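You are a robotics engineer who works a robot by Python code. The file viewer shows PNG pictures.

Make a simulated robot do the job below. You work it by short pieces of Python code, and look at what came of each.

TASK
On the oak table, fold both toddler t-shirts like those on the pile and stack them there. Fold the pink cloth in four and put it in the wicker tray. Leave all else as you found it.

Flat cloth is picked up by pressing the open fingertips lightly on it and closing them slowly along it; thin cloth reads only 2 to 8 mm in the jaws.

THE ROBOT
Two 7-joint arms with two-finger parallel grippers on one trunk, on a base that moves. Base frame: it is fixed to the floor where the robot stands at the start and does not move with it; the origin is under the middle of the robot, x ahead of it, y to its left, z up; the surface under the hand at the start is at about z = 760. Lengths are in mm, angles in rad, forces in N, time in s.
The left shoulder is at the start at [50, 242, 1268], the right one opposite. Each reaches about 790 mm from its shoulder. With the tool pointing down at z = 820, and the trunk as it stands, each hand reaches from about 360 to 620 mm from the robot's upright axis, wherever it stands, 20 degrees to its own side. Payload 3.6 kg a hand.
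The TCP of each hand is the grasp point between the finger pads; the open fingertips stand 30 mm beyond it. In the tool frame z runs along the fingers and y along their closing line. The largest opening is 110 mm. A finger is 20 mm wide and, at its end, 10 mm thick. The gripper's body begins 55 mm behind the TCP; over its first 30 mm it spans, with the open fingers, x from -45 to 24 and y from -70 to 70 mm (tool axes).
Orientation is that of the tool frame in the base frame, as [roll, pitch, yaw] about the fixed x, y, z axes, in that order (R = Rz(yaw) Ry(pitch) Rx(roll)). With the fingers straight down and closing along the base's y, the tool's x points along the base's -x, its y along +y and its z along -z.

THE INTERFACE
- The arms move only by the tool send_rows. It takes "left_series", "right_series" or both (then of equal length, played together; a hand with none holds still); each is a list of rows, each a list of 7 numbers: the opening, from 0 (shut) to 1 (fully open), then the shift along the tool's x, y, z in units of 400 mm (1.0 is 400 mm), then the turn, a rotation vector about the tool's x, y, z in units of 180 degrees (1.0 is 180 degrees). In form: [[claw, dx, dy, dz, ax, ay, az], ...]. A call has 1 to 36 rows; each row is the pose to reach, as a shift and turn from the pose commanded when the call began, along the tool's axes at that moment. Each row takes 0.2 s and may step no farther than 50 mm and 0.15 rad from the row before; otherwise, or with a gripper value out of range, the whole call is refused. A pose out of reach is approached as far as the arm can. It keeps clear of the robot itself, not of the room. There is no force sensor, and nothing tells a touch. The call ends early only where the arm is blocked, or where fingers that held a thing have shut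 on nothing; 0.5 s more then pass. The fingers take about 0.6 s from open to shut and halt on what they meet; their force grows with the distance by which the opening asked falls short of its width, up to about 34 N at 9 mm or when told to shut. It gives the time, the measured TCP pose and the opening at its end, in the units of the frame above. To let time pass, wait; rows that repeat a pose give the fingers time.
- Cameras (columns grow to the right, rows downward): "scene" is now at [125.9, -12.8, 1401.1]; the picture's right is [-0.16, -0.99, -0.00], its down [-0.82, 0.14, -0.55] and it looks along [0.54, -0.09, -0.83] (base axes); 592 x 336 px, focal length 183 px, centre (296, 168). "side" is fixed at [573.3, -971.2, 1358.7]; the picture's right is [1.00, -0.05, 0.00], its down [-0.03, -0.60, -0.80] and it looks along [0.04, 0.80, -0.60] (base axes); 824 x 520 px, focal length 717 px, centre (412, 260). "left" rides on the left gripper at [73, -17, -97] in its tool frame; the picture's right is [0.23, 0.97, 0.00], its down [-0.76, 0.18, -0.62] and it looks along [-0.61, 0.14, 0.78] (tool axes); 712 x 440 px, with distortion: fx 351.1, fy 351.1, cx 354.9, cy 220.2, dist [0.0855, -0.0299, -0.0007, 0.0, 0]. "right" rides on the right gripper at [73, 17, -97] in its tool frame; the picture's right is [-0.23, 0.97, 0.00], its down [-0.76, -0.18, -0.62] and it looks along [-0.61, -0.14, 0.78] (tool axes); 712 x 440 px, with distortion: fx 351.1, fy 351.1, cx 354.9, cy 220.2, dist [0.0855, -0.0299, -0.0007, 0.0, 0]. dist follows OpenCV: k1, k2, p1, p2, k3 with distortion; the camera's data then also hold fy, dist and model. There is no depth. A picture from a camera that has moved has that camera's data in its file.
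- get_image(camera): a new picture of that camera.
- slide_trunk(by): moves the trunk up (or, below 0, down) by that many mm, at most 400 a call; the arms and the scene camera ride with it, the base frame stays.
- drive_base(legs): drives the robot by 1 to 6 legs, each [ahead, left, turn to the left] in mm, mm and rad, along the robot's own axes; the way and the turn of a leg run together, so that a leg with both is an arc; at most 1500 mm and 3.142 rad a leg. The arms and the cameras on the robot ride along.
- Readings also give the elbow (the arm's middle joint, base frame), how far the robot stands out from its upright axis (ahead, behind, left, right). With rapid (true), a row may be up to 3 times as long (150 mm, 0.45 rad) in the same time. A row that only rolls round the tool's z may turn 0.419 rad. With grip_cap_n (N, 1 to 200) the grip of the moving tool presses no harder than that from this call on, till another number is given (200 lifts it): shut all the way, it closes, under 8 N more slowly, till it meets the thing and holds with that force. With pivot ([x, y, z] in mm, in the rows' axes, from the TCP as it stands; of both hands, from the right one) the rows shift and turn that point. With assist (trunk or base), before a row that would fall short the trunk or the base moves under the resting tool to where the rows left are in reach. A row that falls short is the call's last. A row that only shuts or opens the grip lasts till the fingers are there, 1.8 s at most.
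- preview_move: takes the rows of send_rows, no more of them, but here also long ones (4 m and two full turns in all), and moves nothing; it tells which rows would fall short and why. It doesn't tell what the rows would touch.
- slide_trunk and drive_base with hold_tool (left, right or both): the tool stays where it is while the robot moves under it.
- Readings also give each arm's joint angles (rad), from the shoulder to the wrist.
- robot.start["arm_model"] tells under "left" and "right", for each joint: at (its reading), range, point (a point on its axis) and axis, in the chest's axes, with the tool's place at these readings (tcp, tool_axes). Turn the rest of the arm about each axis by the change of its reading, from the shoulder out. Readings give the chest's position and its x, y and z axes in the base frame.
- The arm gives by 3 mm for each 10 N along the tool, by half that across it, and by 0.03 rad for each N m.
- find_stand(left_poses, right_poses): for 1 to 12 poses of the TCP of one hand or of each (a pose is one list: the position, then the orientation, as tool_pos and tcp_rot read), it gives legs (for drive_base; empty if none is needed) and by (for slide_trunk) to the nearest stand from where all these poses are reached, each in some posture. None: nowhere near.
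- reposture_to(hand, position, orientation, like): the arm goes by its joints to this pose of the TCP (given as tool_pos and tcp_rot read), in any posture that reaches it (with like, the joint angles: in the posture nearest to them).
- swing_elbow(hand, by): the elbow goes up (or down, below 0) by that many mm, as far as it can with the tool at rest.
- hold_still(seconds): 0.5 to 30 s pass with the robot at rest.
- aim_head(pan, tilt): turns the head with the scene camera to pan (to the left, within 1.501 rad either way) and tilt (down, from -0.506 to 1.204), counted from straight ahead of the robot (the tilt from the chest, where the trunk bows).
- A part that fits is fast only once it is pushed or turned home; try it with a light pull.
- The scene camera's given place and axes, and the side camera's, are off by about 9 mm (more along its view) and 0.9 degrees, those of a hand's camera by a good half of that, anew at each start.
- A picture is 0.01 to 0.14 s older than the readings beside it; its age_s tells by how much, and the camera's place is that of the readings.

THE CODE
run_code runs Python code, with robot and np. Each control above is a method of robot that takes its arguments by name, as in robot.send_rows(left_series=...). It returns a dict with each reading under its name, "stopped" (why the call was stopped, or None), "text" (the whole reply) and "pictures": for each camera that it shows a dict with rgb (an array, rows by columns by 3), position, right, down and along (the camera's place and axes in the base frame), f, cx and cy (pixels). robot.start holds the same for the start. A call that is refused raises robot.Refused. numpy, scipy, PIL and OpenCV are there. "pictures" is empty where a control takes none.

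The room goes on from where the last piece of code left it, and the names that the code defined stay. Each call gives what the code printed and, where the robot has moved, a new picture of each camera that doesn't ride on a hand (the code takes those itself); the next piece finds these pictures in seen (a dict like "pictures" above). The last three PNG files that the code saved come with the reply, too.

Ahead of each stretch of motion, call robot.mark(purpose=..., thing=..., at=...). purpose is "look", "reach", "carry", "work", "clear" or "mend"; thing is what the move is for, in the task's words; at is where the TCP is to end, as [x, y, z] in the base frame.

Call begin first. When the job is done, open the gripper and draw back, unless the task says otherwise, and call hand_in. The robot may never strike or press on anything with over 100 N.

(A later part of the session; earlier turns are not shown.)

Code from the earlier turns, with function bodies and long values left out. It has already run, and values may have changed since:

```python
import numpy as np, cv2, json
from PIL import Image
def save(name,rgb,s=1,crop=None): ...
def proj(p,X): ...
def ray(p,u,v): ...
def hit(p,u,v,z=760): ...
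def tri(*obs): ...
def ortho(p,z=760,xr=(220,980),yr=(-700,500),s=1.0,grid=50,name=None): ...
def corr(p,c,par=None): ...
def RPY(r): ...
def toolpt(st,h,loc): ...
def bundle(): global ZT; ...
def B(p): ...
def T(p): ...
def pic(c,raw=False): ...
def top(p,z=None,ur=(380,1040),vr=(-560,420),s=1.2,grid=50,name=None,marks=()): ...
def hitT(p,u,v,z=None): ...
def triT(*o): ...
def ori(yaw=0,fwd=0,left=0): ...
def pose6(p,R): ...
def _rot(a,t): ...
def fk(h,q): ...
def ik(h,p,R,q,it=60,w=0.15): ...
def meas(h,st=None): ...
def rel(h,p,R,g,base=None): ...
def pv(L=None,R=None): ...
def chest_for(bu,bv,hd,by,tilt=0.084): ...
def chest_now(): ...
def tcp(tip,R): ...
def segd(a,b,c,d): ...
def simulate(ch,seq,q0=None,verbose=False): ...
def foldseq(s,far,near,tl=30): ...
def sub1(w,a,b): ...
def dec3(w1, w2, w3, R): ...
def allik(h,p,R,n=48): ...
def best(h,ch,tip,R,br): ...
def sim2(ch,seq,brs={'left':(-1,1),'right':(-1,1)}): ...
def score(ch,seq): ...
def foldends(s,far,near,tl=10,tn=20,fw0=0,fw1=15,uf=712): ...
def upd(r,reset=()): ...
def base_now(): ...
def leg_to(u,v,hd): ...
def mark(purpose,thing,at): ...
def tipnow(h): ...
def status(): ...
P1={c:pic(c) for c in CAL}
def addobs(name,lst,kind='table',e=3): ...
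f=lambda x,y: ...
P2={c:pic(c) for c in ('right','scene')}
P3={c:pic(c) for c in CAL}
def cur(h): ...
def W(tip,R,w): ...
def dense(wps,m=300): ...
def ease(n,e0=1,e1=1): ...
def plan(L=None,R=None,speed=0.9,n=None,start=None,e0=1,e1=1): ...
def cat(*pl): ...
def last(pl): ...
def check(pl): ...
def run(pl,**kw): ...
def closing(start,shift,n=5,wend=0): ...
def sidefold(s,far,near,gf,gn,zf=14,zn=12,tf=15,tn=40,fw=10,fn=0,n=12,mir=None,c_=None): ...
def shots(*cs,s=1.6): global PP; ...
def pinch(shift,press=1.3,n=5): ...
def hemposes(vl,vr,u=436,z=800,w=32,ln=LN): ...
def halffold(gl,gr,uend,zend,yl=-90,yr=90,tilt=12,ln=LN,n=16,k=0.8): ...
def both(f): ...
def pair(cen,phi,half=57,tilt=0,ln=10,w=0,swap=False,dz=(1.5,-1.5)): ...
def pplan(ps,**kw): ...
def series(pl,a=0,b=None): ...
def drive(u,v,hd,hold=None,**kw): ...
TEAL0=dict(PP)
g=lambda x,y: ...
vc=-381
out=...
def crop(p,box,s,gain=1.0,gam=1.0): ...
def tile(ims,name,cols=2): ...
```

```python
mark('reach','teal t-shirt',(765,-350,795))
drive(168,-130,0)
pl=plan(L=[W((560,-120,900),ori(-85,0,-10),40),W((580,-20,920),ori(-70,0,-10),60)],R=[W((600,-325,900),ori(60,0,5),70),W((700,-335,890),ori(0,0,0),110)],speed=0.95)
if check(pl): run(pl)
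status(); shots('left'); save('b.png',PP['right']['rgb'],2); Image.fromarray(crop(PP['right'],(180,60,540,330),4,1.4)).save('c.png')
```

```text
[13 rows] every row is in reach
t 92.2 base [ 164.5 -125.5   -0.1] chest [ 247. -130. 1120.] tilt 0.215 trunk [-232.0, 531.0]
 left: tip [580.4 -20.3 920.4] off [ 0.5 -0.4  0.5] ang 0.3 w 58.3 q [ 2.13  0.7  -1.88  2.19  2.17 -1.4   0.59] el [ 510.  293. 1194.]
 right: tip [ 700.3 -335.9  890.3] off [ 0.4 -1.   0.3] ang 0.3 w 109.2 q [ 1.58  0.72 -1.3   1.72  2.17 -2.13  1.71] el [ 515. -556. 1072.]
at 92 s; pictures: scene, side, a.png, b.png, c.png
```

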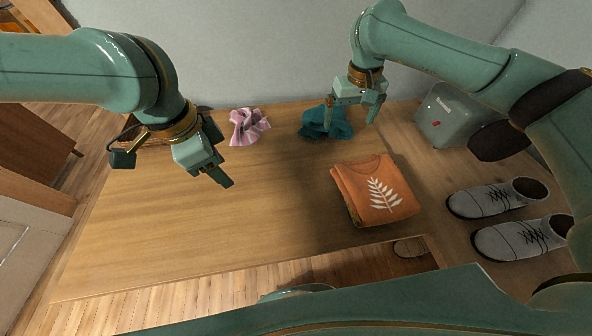

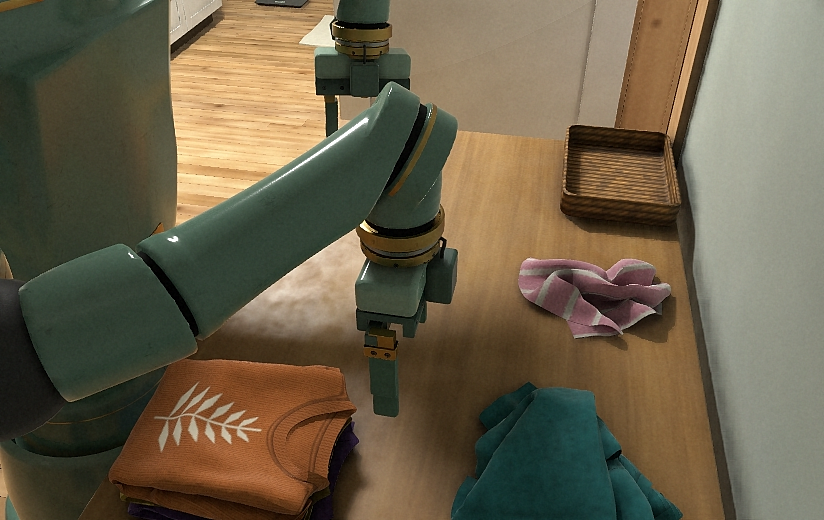

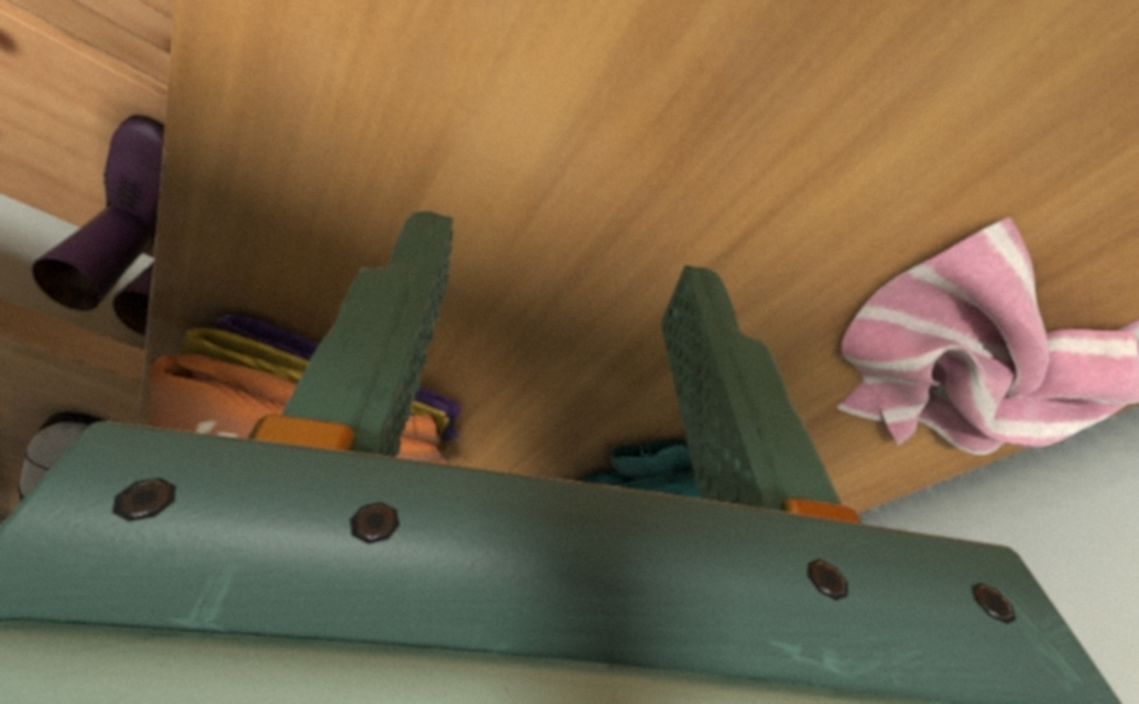

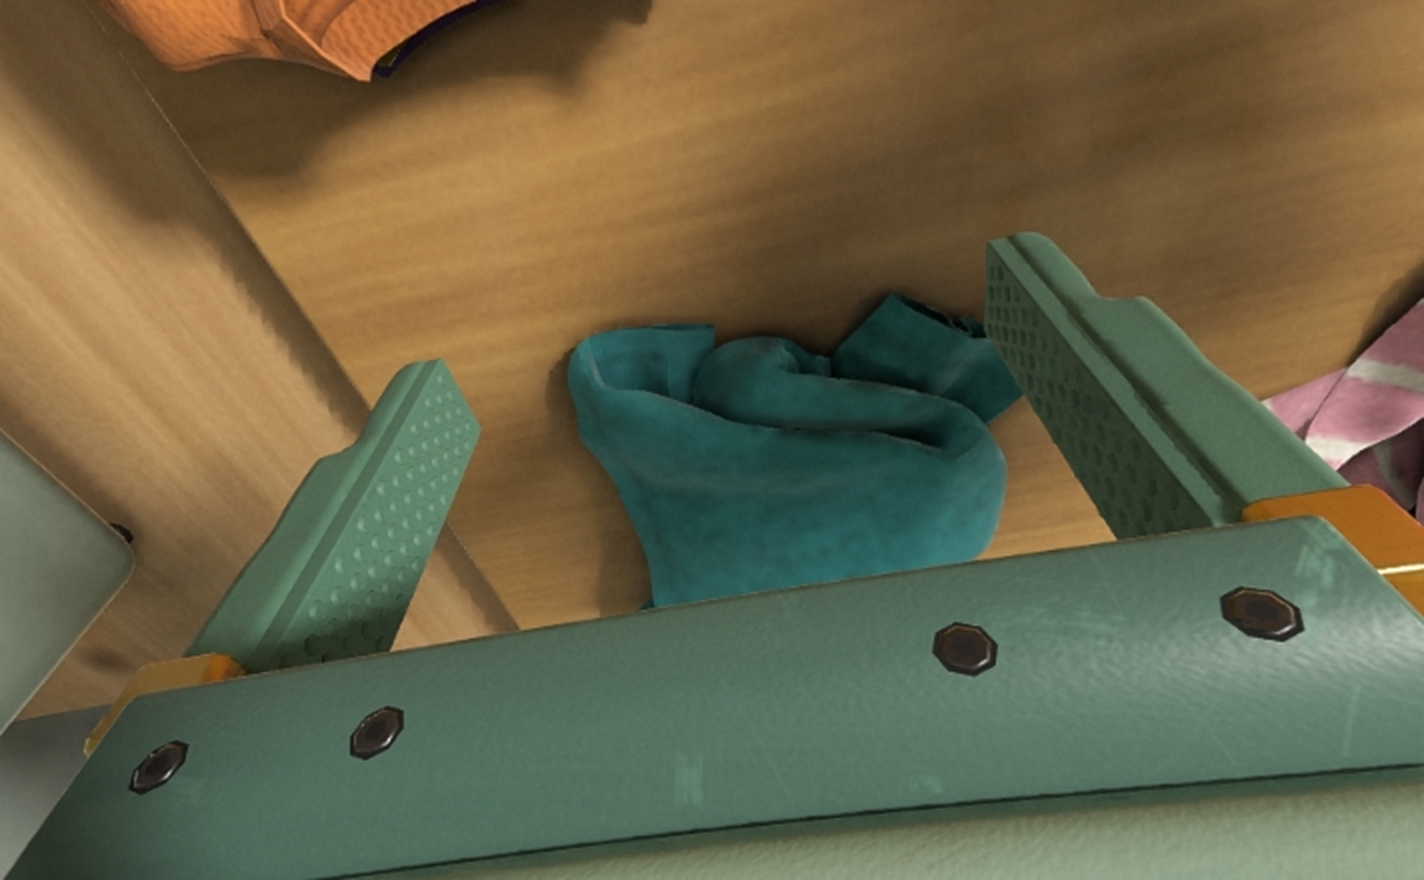

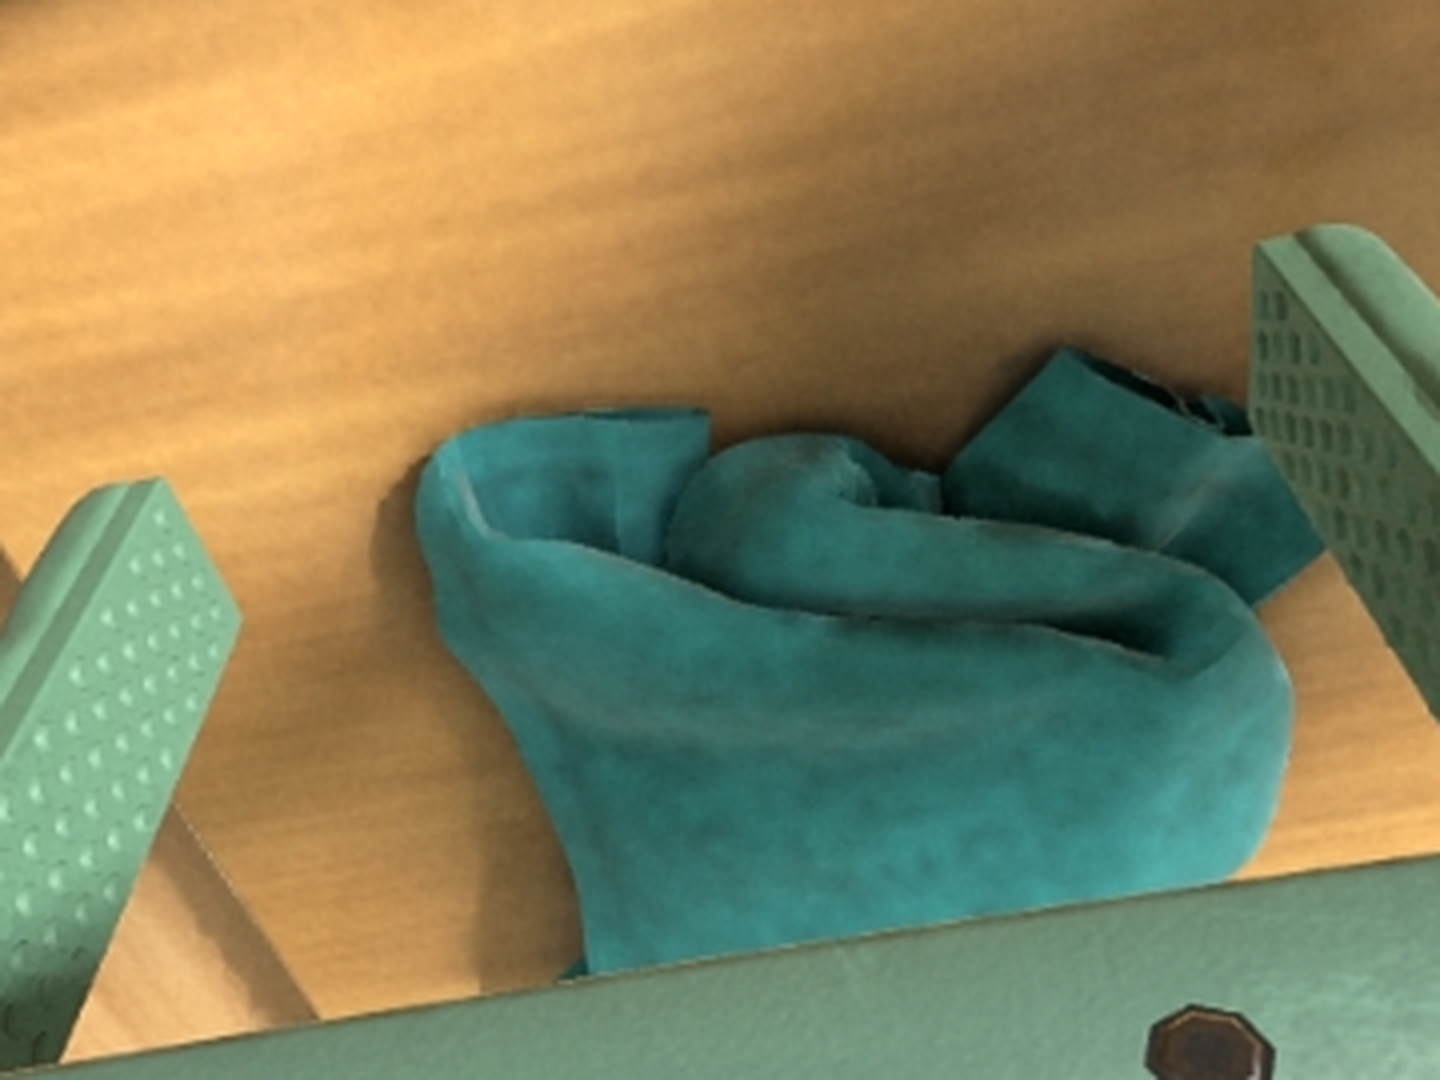

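```python
R1=PP['right']
z=lambda x,y:(180+x/4,60+y/4)
print('corner',triT((R1,*z(709,410)),(TEAL0['left'],480+213/5,608/5),(TEAL0['right'],522/3.5,234/3.5),(P3['right'],331/4.5,240+66/4.5)))
print('cuff r',triT((R1,*z(1066,347)),(TEAL0['left'],480+446/5,296/5),(TEAL0['right'],666/3.5,457/3.5)))
print('cuff l',triT((TEAL0['left'],480+960/5,12/5),(TEAL0['right'],633/3.5,630/3.5),(P3['right'],1174/4.5,240+145/4.5)))
a=top(R1,z=766,ur=(730,880),vr=(-440,-240),s=5,grid=10,name='a.png')
```

```text
corner (array([ 768.6, -348.7,  763.1]), array([1.7, 1.1, 0.9, 0.6]))
cuff r (array([ 770.2, -277.2,  766. ]), array([1.5, 0.7, 0.9]))
cuff l (array([ 817.6, -216.6,  769.1]), array([0.5, 2.6, 2.1]))
at 92 s; pictures: a.png
```

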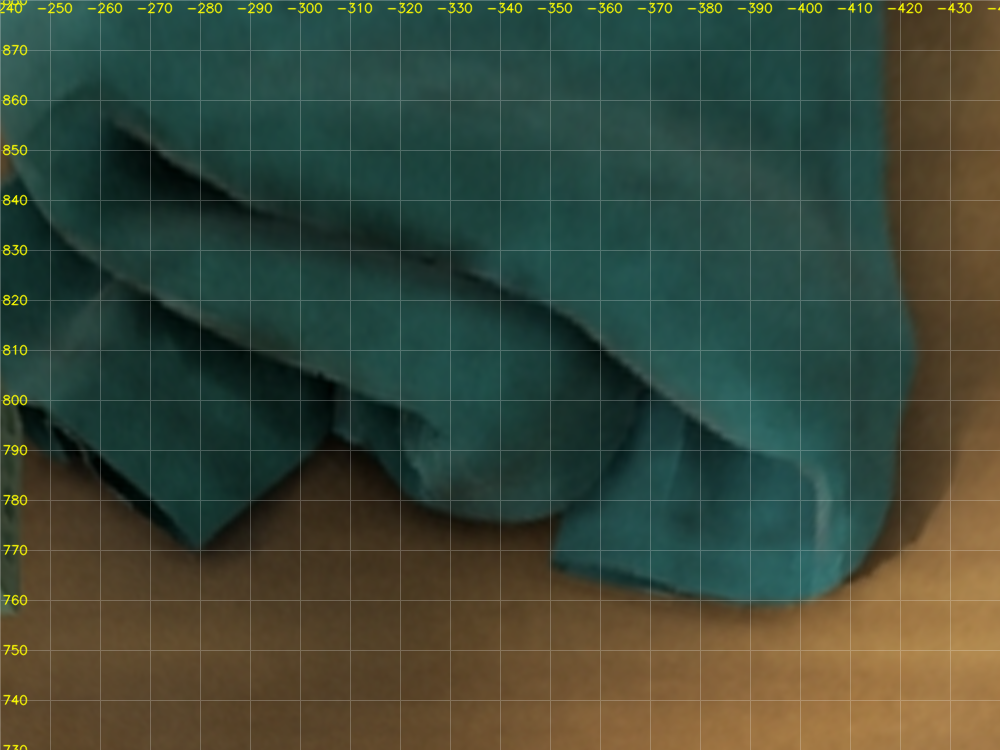

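```python
ap=plan(R=[W((745,-360,850),ori(55,0,0),50),W((769,-369,805),ori(85,0,0),28),W((770,-369,785),ori(85,0,0),26),W((770,-369,758),ori(85,0,0),26)],speed=0.85)
if check(ap):
    run(ap);status();PA={'right':pic('right')}
    ok=pinch({'right':(6,0,0)},n=4)
    shots('right');save('b.png',PA['right']['rgb'],1.6)
```

```text
[15 rows] every row is in reach
t 95.6 base [ 164.5 -125.5   -0.1] chest [ 246. -129. 1119.] tilt 0.215 trunk [-232.0, 531.0]
 left: tip [579.7 -20.3 920.5] off [-0.3 -0.4  0.6] ang 0.3 w 58.3 q [ 2.13  0.7  -1.88  2.19  2.17 -1.41  0.6 ] el [ 510.  292. 1193.]
 right: tip [ 770.  -369.1  762.2] off [-0.1 -0.2  4.2] ang 0.3 w 27.2 q [ 1.19  0.5  -0.94  1.25  1.67 -2.05 -0.24] el [ 511. -501.  969.]
{'right': 1.7}
at 97 s; pictures: scene, side, a.png, b.png
```

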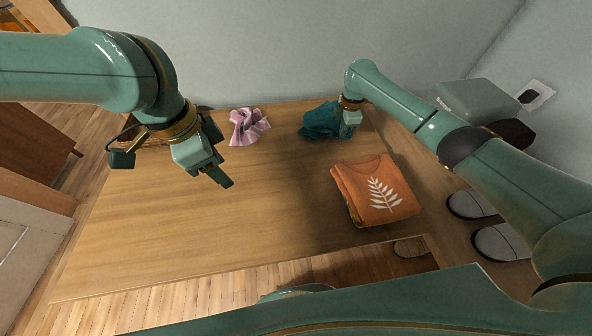

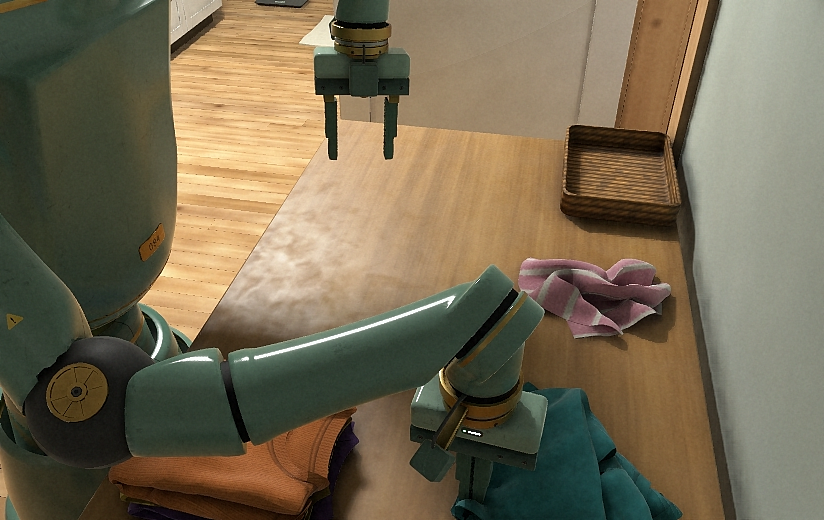

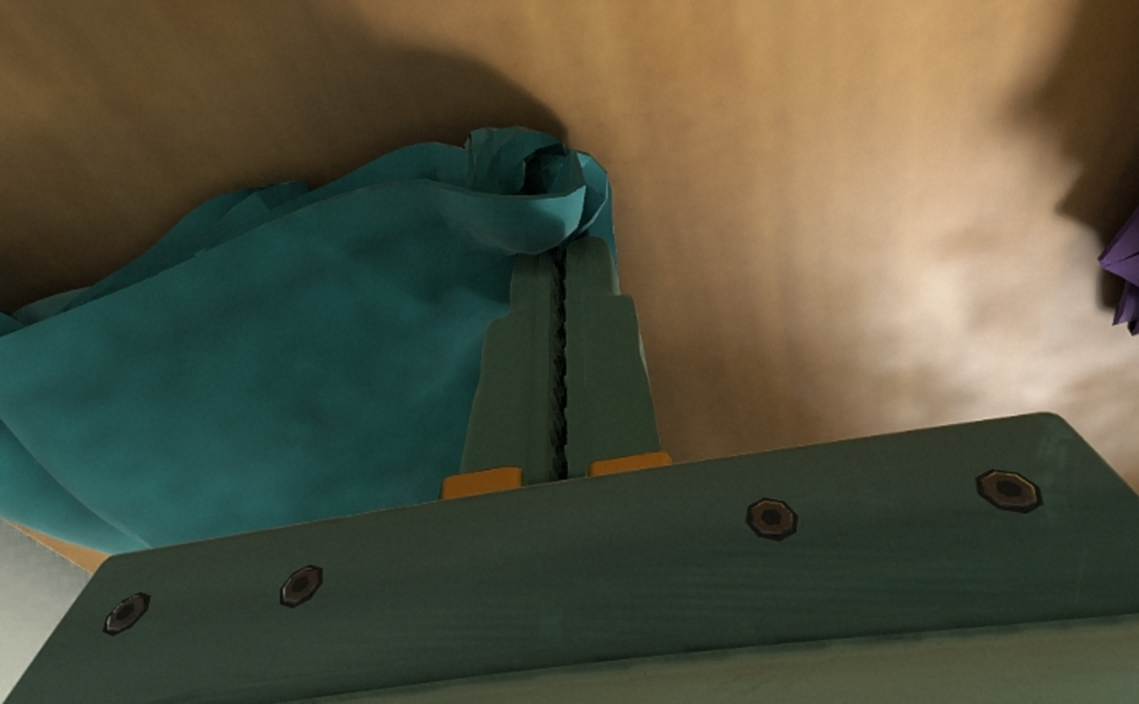

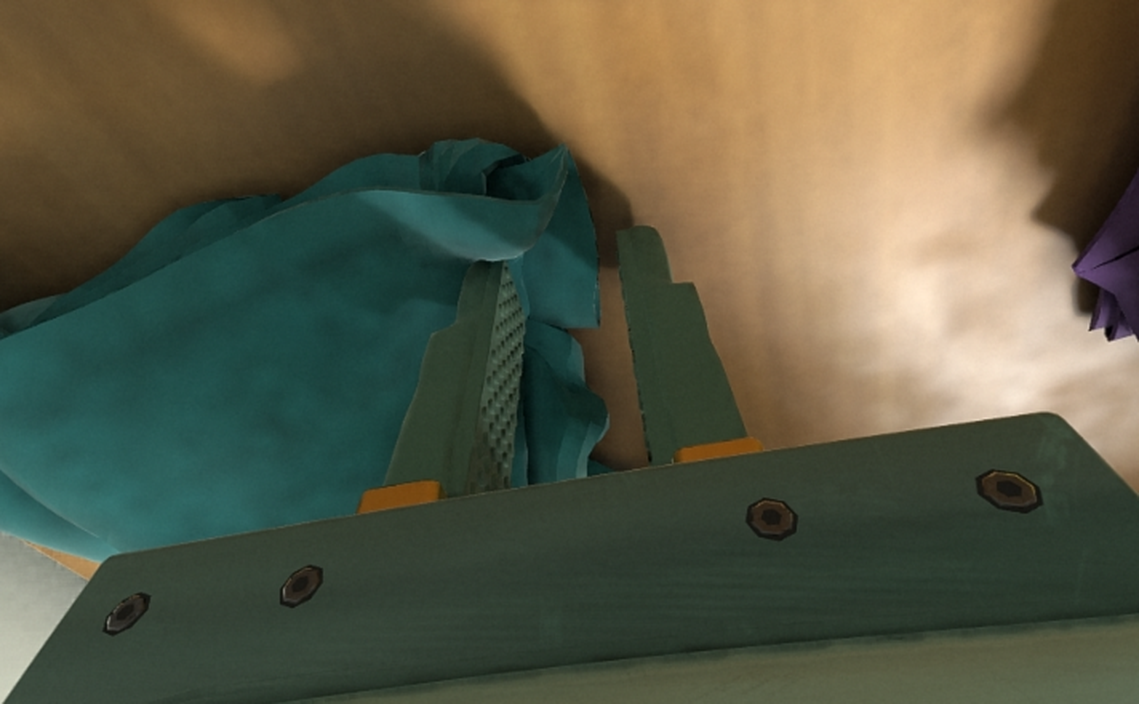

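```python
PB=dict(PP)
mark('work','teal t-shirt, lift to unfold',(760,-360,900))
pl=plan(R=[W((774,-369,800),ori(85,0,0),0),W((765,-362,860),ori(85,5,0),0)],speed=0.5)
run(pl);status();shots('right');save('b.png',PP['scene']['rgb'],8,(280,70,400,160));save('c.png',PP['side']['rgb'],3.5,(400,300,720,520))
```

```text
t 98.7 base [ 164.5 -125.5   -0.1] chest [ 247. -130. 1119.] tilt 0.216 trunk [-232.0, 531.0]
 left: tip [579.9 -20.2 920.3] off [-0.1 -0.3  0.4] ang 0.3 w 58.3 q [ 2.13  0.7  -1.88  2.19  2.17 -1.41  0.6 ] el [ 510.  293. 1193.]
 right: tip [ 764.1 -362.4  859.8] off [-1.  -0.4 -0.2] ang 0.3 w 1.7 q [ 1.34  0.6  -0.98  1.5   1.9  -2.23  0.03] el [ 517. -528. 1012.]
at 99 s; pictures: scene, side, a.png, b.png, c.png
```

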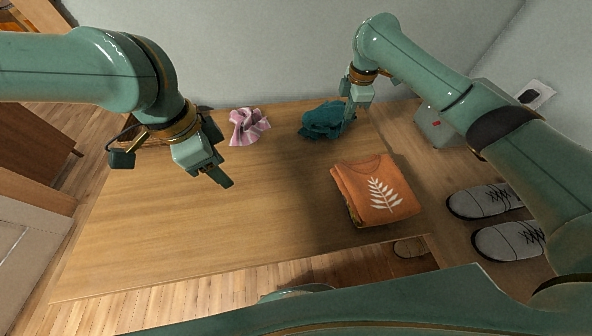

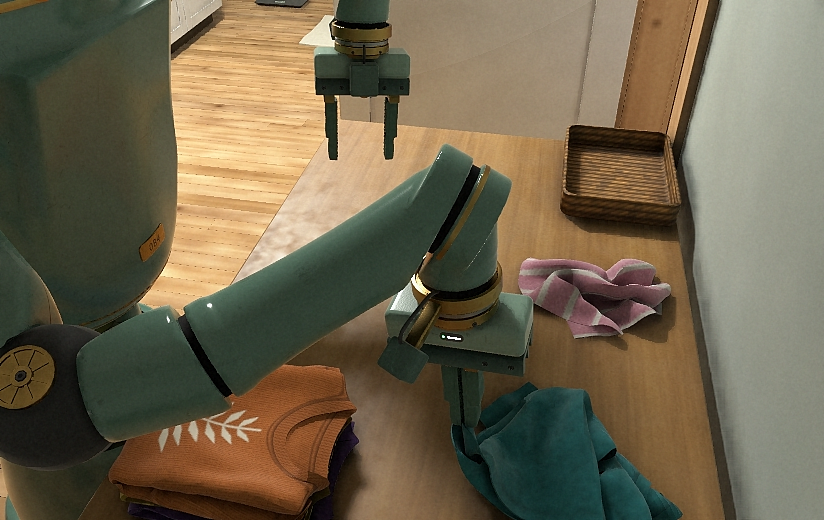

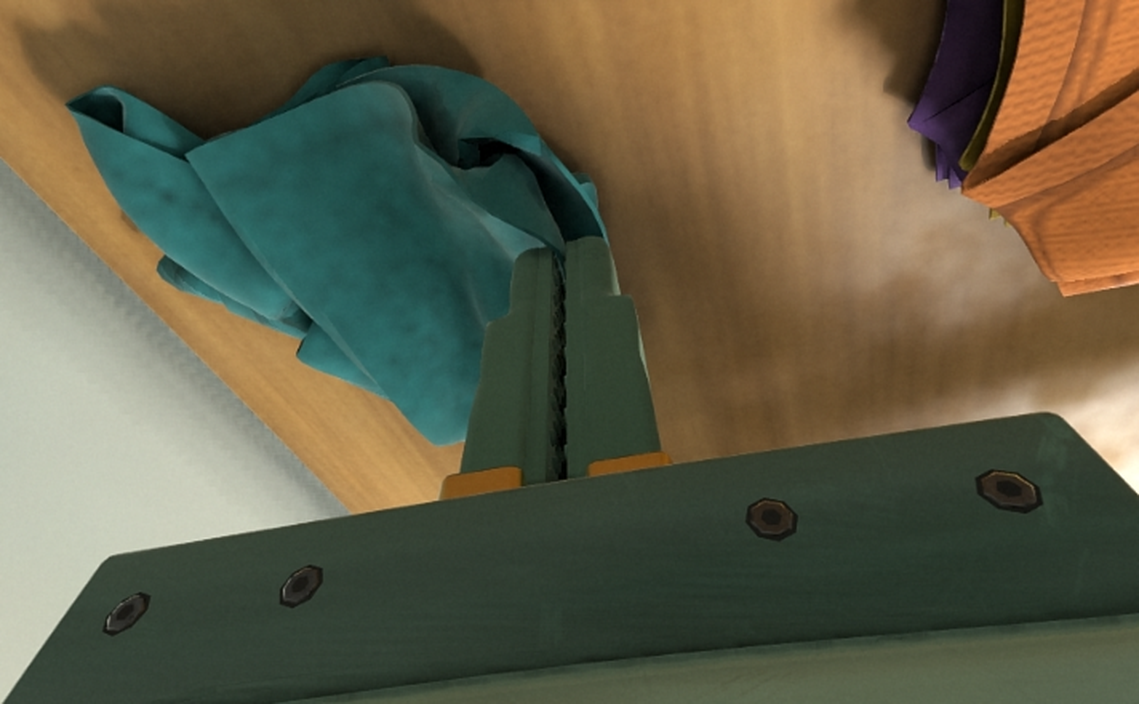

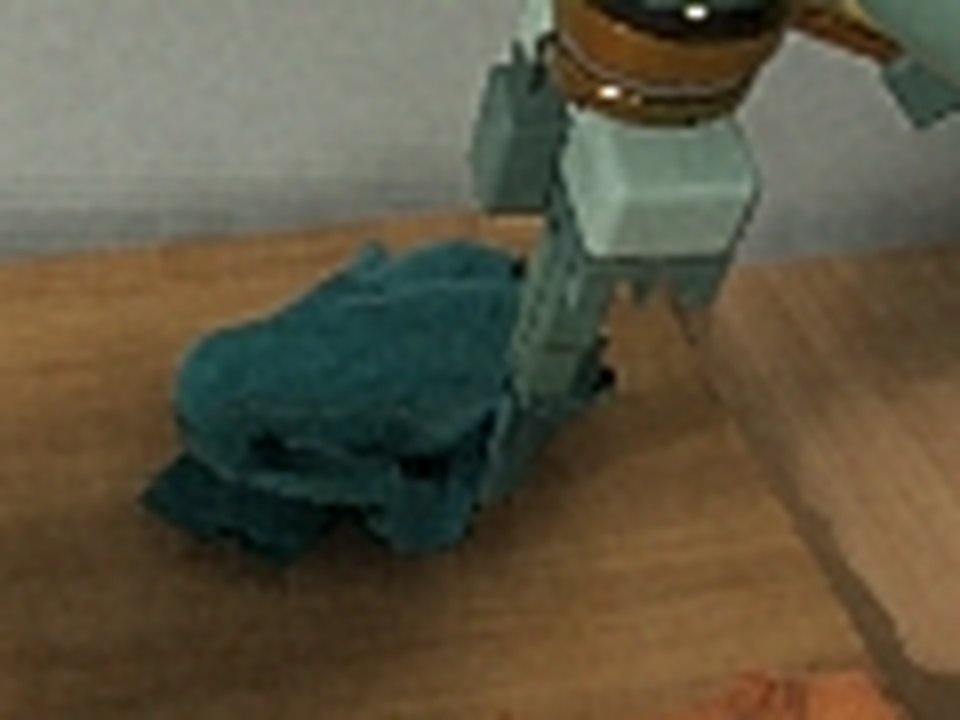

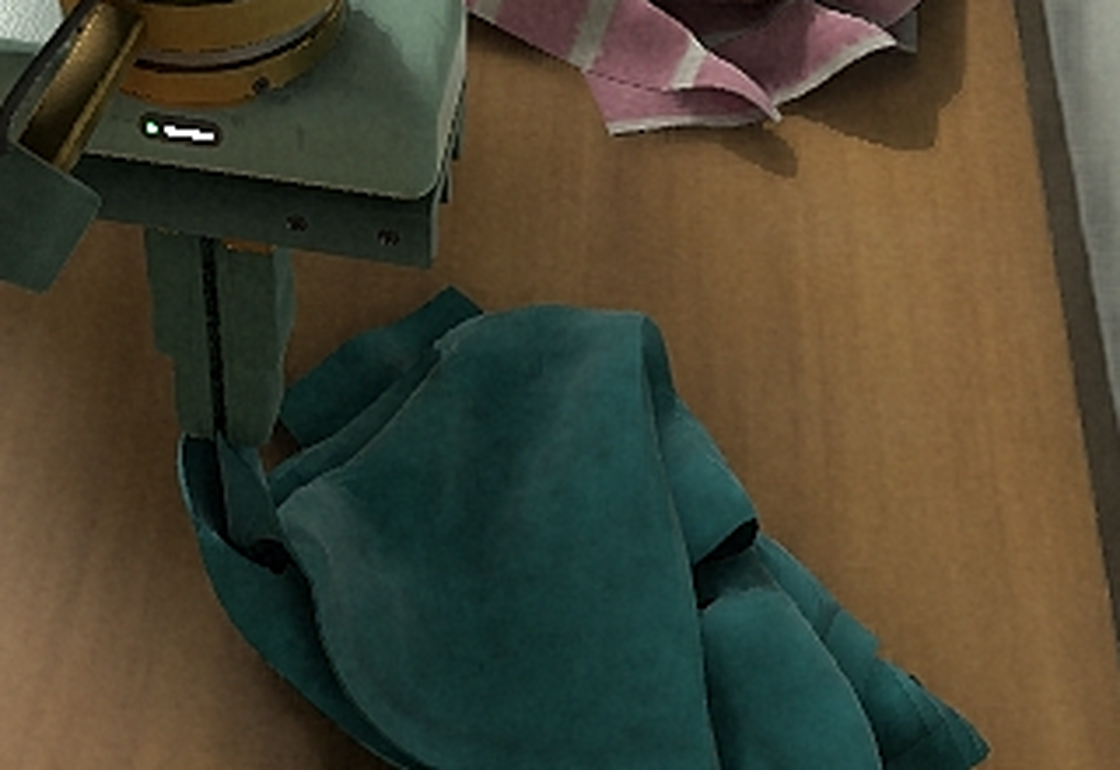

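```python
def slide(by,hold=None):
    kw={'hold_tool':hold} if hold else {}
    r=robot.slide_trunk(by=by,**kw); upd(r,('left','right')); return not r['stopped']
pl=plan(R=[W((765,-345,1000),ori(88,18,15),0),W((750,-315,1135),ori(90,32,35),0)],speed=0.9)
mark('work','teal t-shirt, lift to unfold',(600,-120,1320))
if check(pl) and run(pl):
    slide(150); status()
    shots('right','scene')
```

```text
[8 rows] every row is in reach
t 103.3 base [ 164.5 -125.5   -0.1] chest [ 201. -130. 1269.] tilt 0.085 trunk [-382.0, 381.0]
 left: tip [ 580.6  -20.7 1069. ] off [0. 0. 0.] ang 0.0 w 58.3 q [ 1.87  0.68 -1.77  2.    2.2  -1.53  0.51] el [ 476.  285. 1318.]
 right: tip [ 750.5 -316.  1284.3] off [0. 0. 0.] ang 0.0 w 1.7 q [ 1.53  0.78 -0.82  1.62  2.04 -1.68 -0.27] el [ 457. -575. 1257.]
at 104 s; pictures: scene, side, a.png, b.png
```

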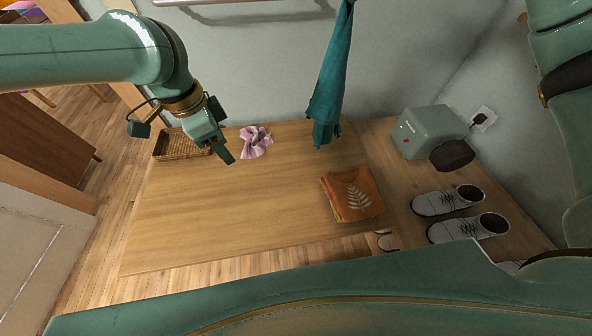

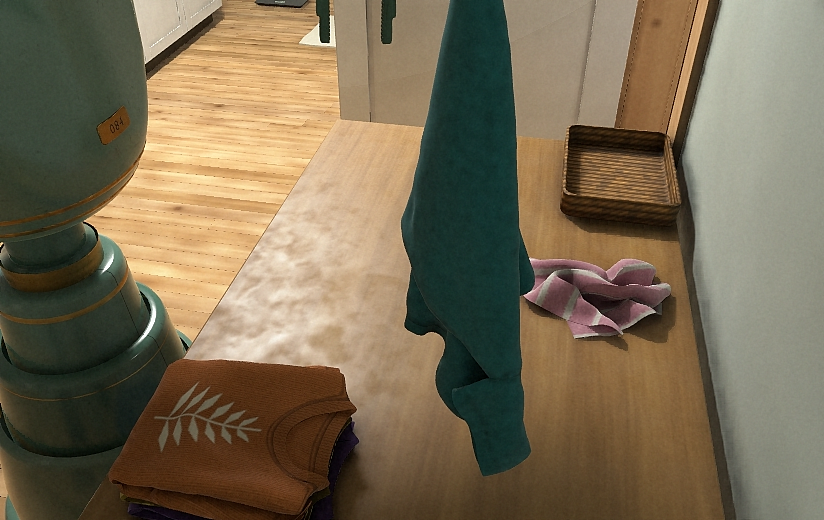

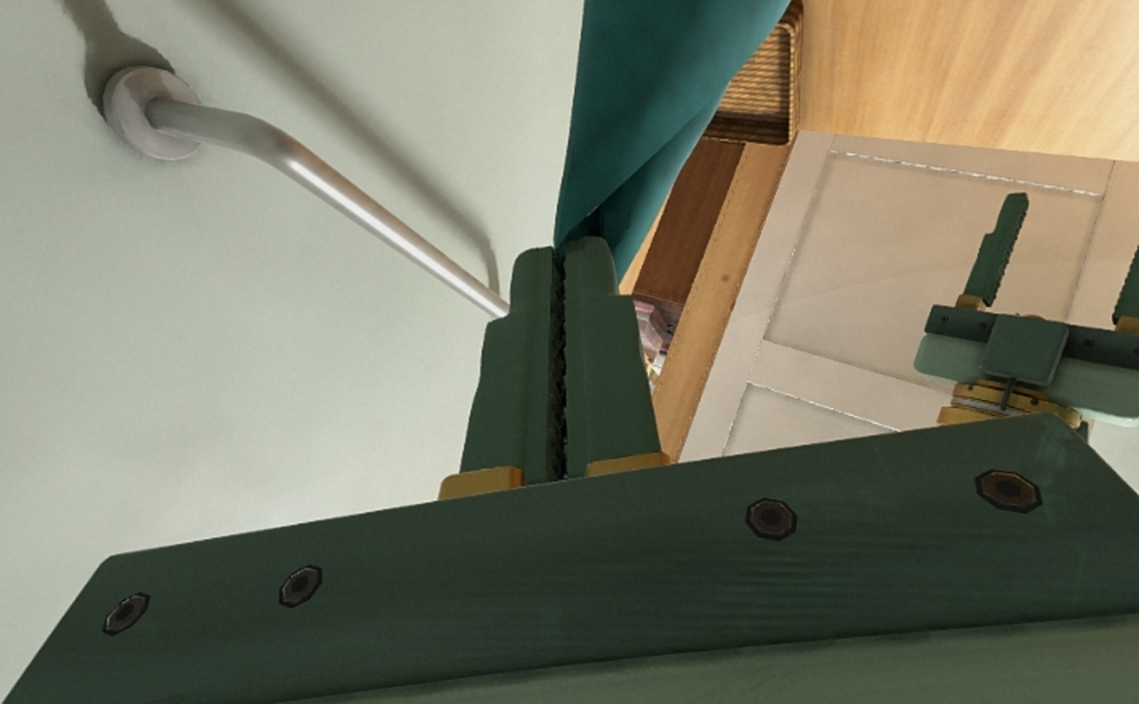

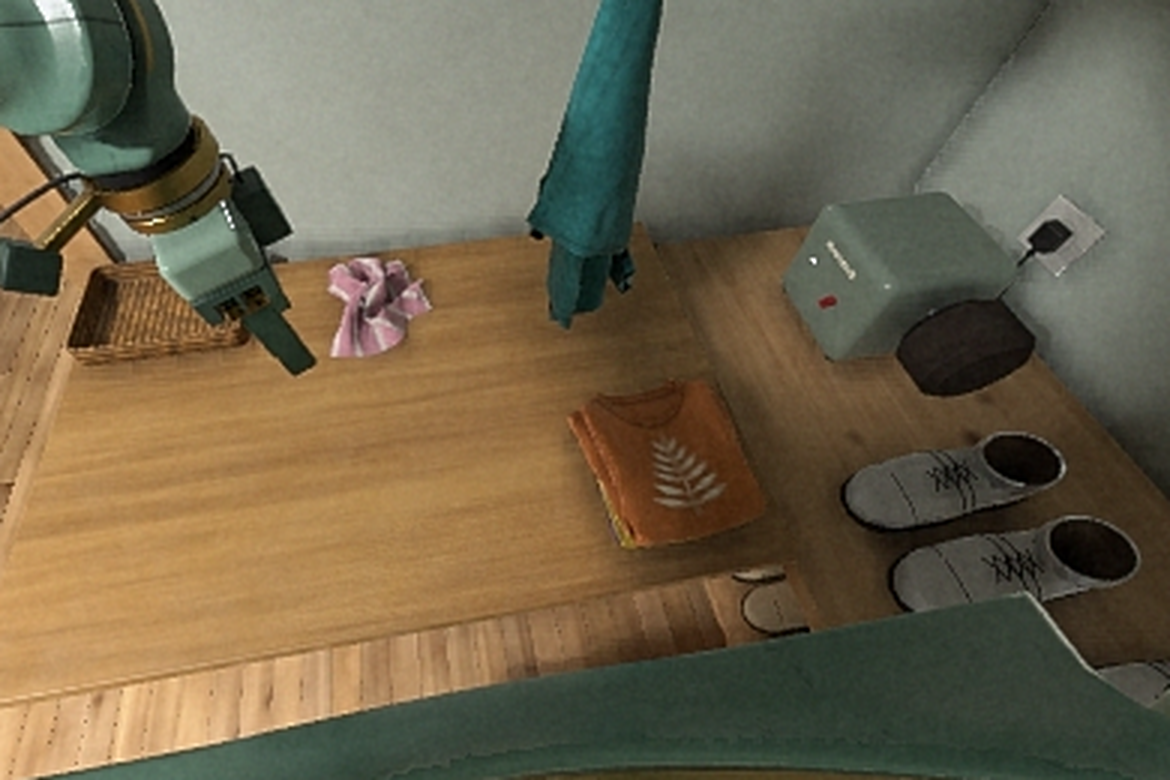

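```python
PH1=dict(PP)
pl=plan(R=[W((725,-240,1295),ori(90,32,37),0),W((620,-185,1300),ori(90,28,45),0)],L=[W((600,60,1020),ori(-90,0,-50),80)],speed=0.7)
if check(pl) and run(pl):
    drive(150,40,0); status()
    shots('left'); Image.fromarray(crop(PP['scene'],(230,0,400,200),5,1.5)).save('b.png'); Image.fromarray(crop(PP['side'],(300,0,520,320),3.5,2.0)).save('c.png')
```

```text
[9 rows] every row is in reach
t 110.5 base [155.6  36.7  -0. ] chest [ 186.   37. 1269.] tilt 0.084 trunk [-382.0, 381.0]
 left: tip [ 584.9  228.  1020.8] off [0. 0. 0.] ang 0.0 w 78.8 q [ 1.26  1.17 -1.42  1.85  2.48 -1.1  -0.92] el [ 345.  554. 1215.]
 right: tip [ 604.8  -17.7 1302. ] off [0. 0. 0.] ang 0.0 w 1.7 q [ 1.59  0.73 -0.88  2.09  1.99 -1.54  0.26] el [ 453. -397. 1270.]
at 111 s; pictures: scene, side, a.png, b.png, c.png
```

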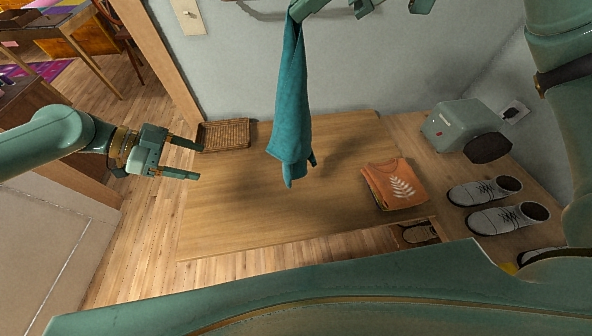

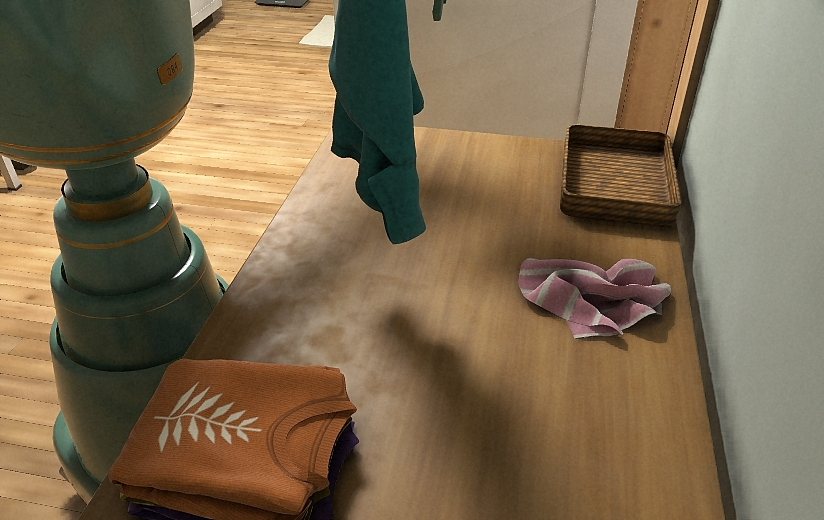

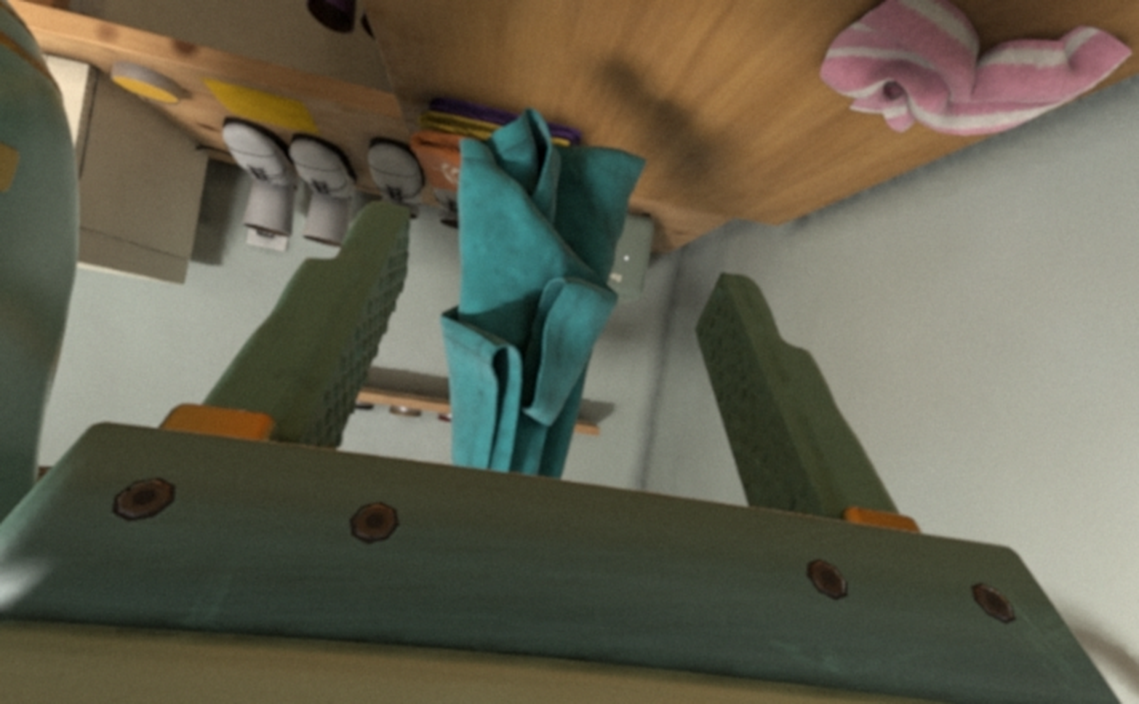

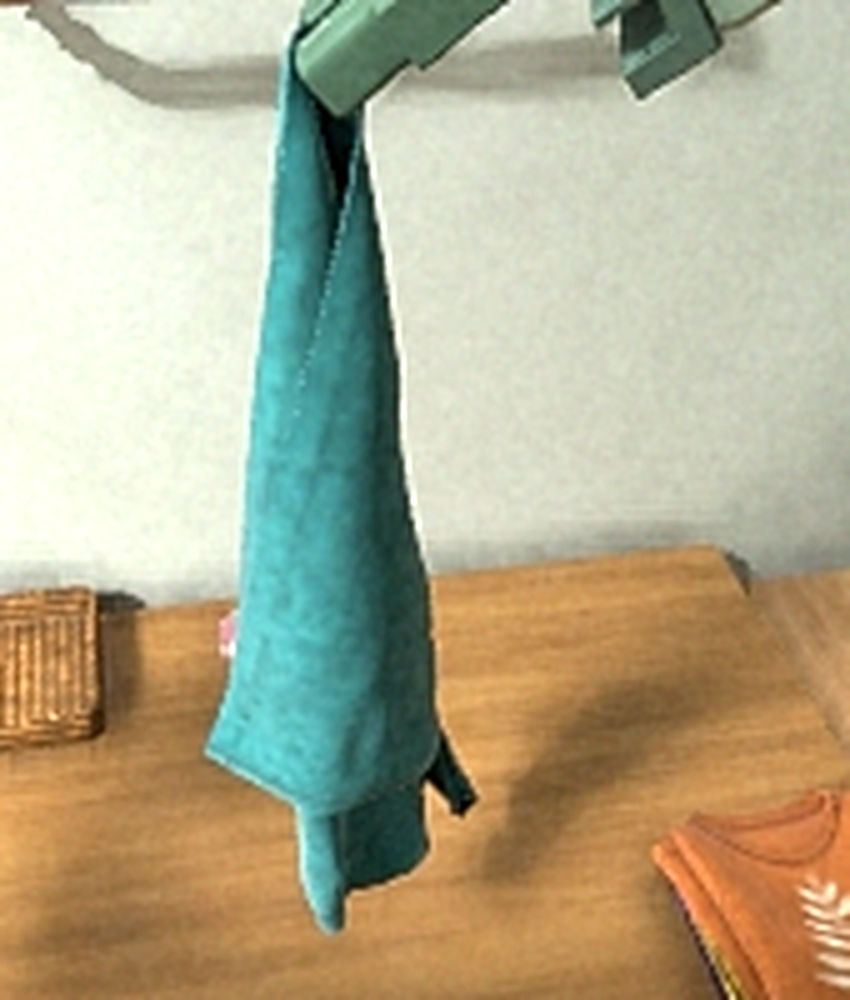

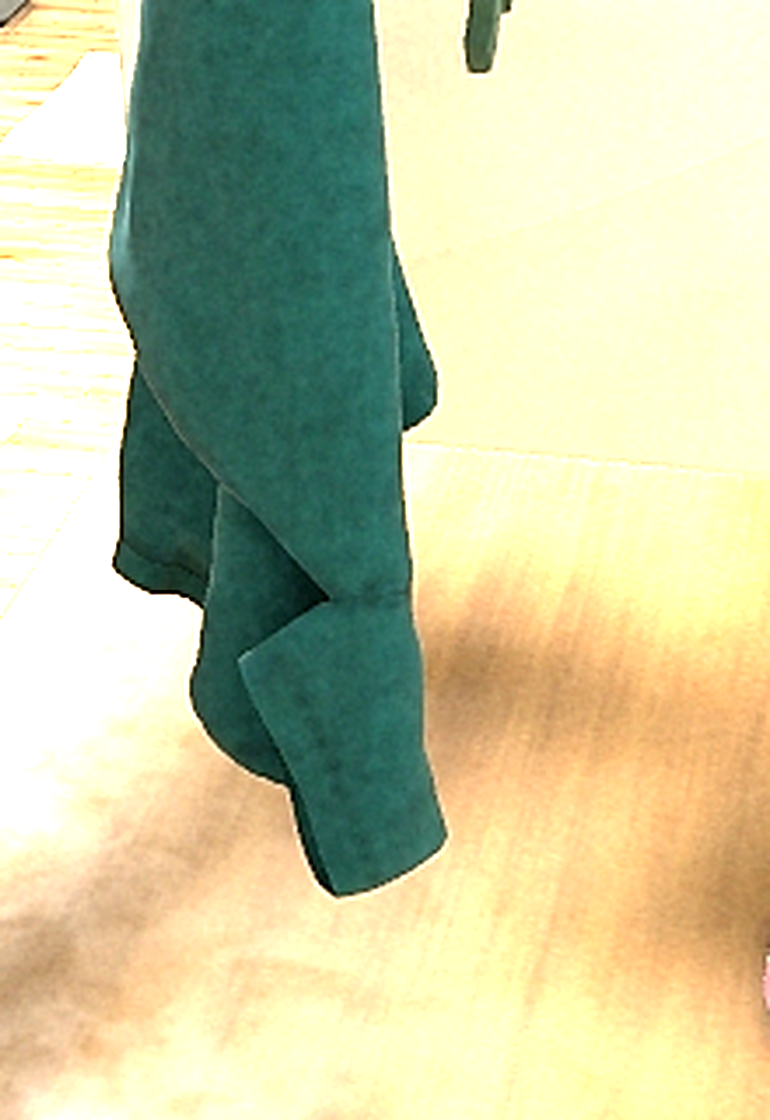

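```python
PH2=dict(PP)
a=crop(PP['left'],(255,55,425,305),5,1.5)[::-1,::-1]; Image.fromarray(a).save('a.png')
L_=PP['left'];S_=PP['scene'];D_=PP['side']
print('corner',triT((L_,515/1.6,350/1.6),(S_,230+207/5,753/5)))
print('corner alt',triT((L_,443/1.6,317/1.6),(S_,230+207/5,753/5)))
print('b',triT((L_,443/1.6,317/1.6),(S_,230+330/5,810/5)))
print('cuff',triT((L_,615/1.6,295/1.6),(D_,300+437/3.5,400/3.5)))
print('neck',triT((L_,463/1.6,140/1.6),(D_,300+115/3.5,565/3.5),(S_,230+335/5,932/5)))
print('low cuff',triT((D_,300+337/3.5,895/3.5),(S_,230+465/5,812/5)))
tile([crop(PH1['scene'],(290,0,380,160),6,1.6),crop(PH1['side'],(380,0,560,480),2,2.0)],'b.png')
```

```text
corner (array([ 583.3,   40.7, 1037.6]), array([2.7, 2.7]))
corner alt (array([ 555.6,   41.7, 1039. ]), array([17.9, 17.9]))
b (array([ 539.4,  -16.4, 1025.7]), array([2.5, 2.5]))
cuff (array([657.5, -26.1, 986.3]), array([3.2, 3.2]))
neck (array([535.4, -16.6, 904.6]), array([4.3, 3.5, 1.7]))
low cuff (array([ 646.7, -132.1,  852.6]), array([1.6, 1.6]))
at 111 s; pictures: a.png, b.png
```

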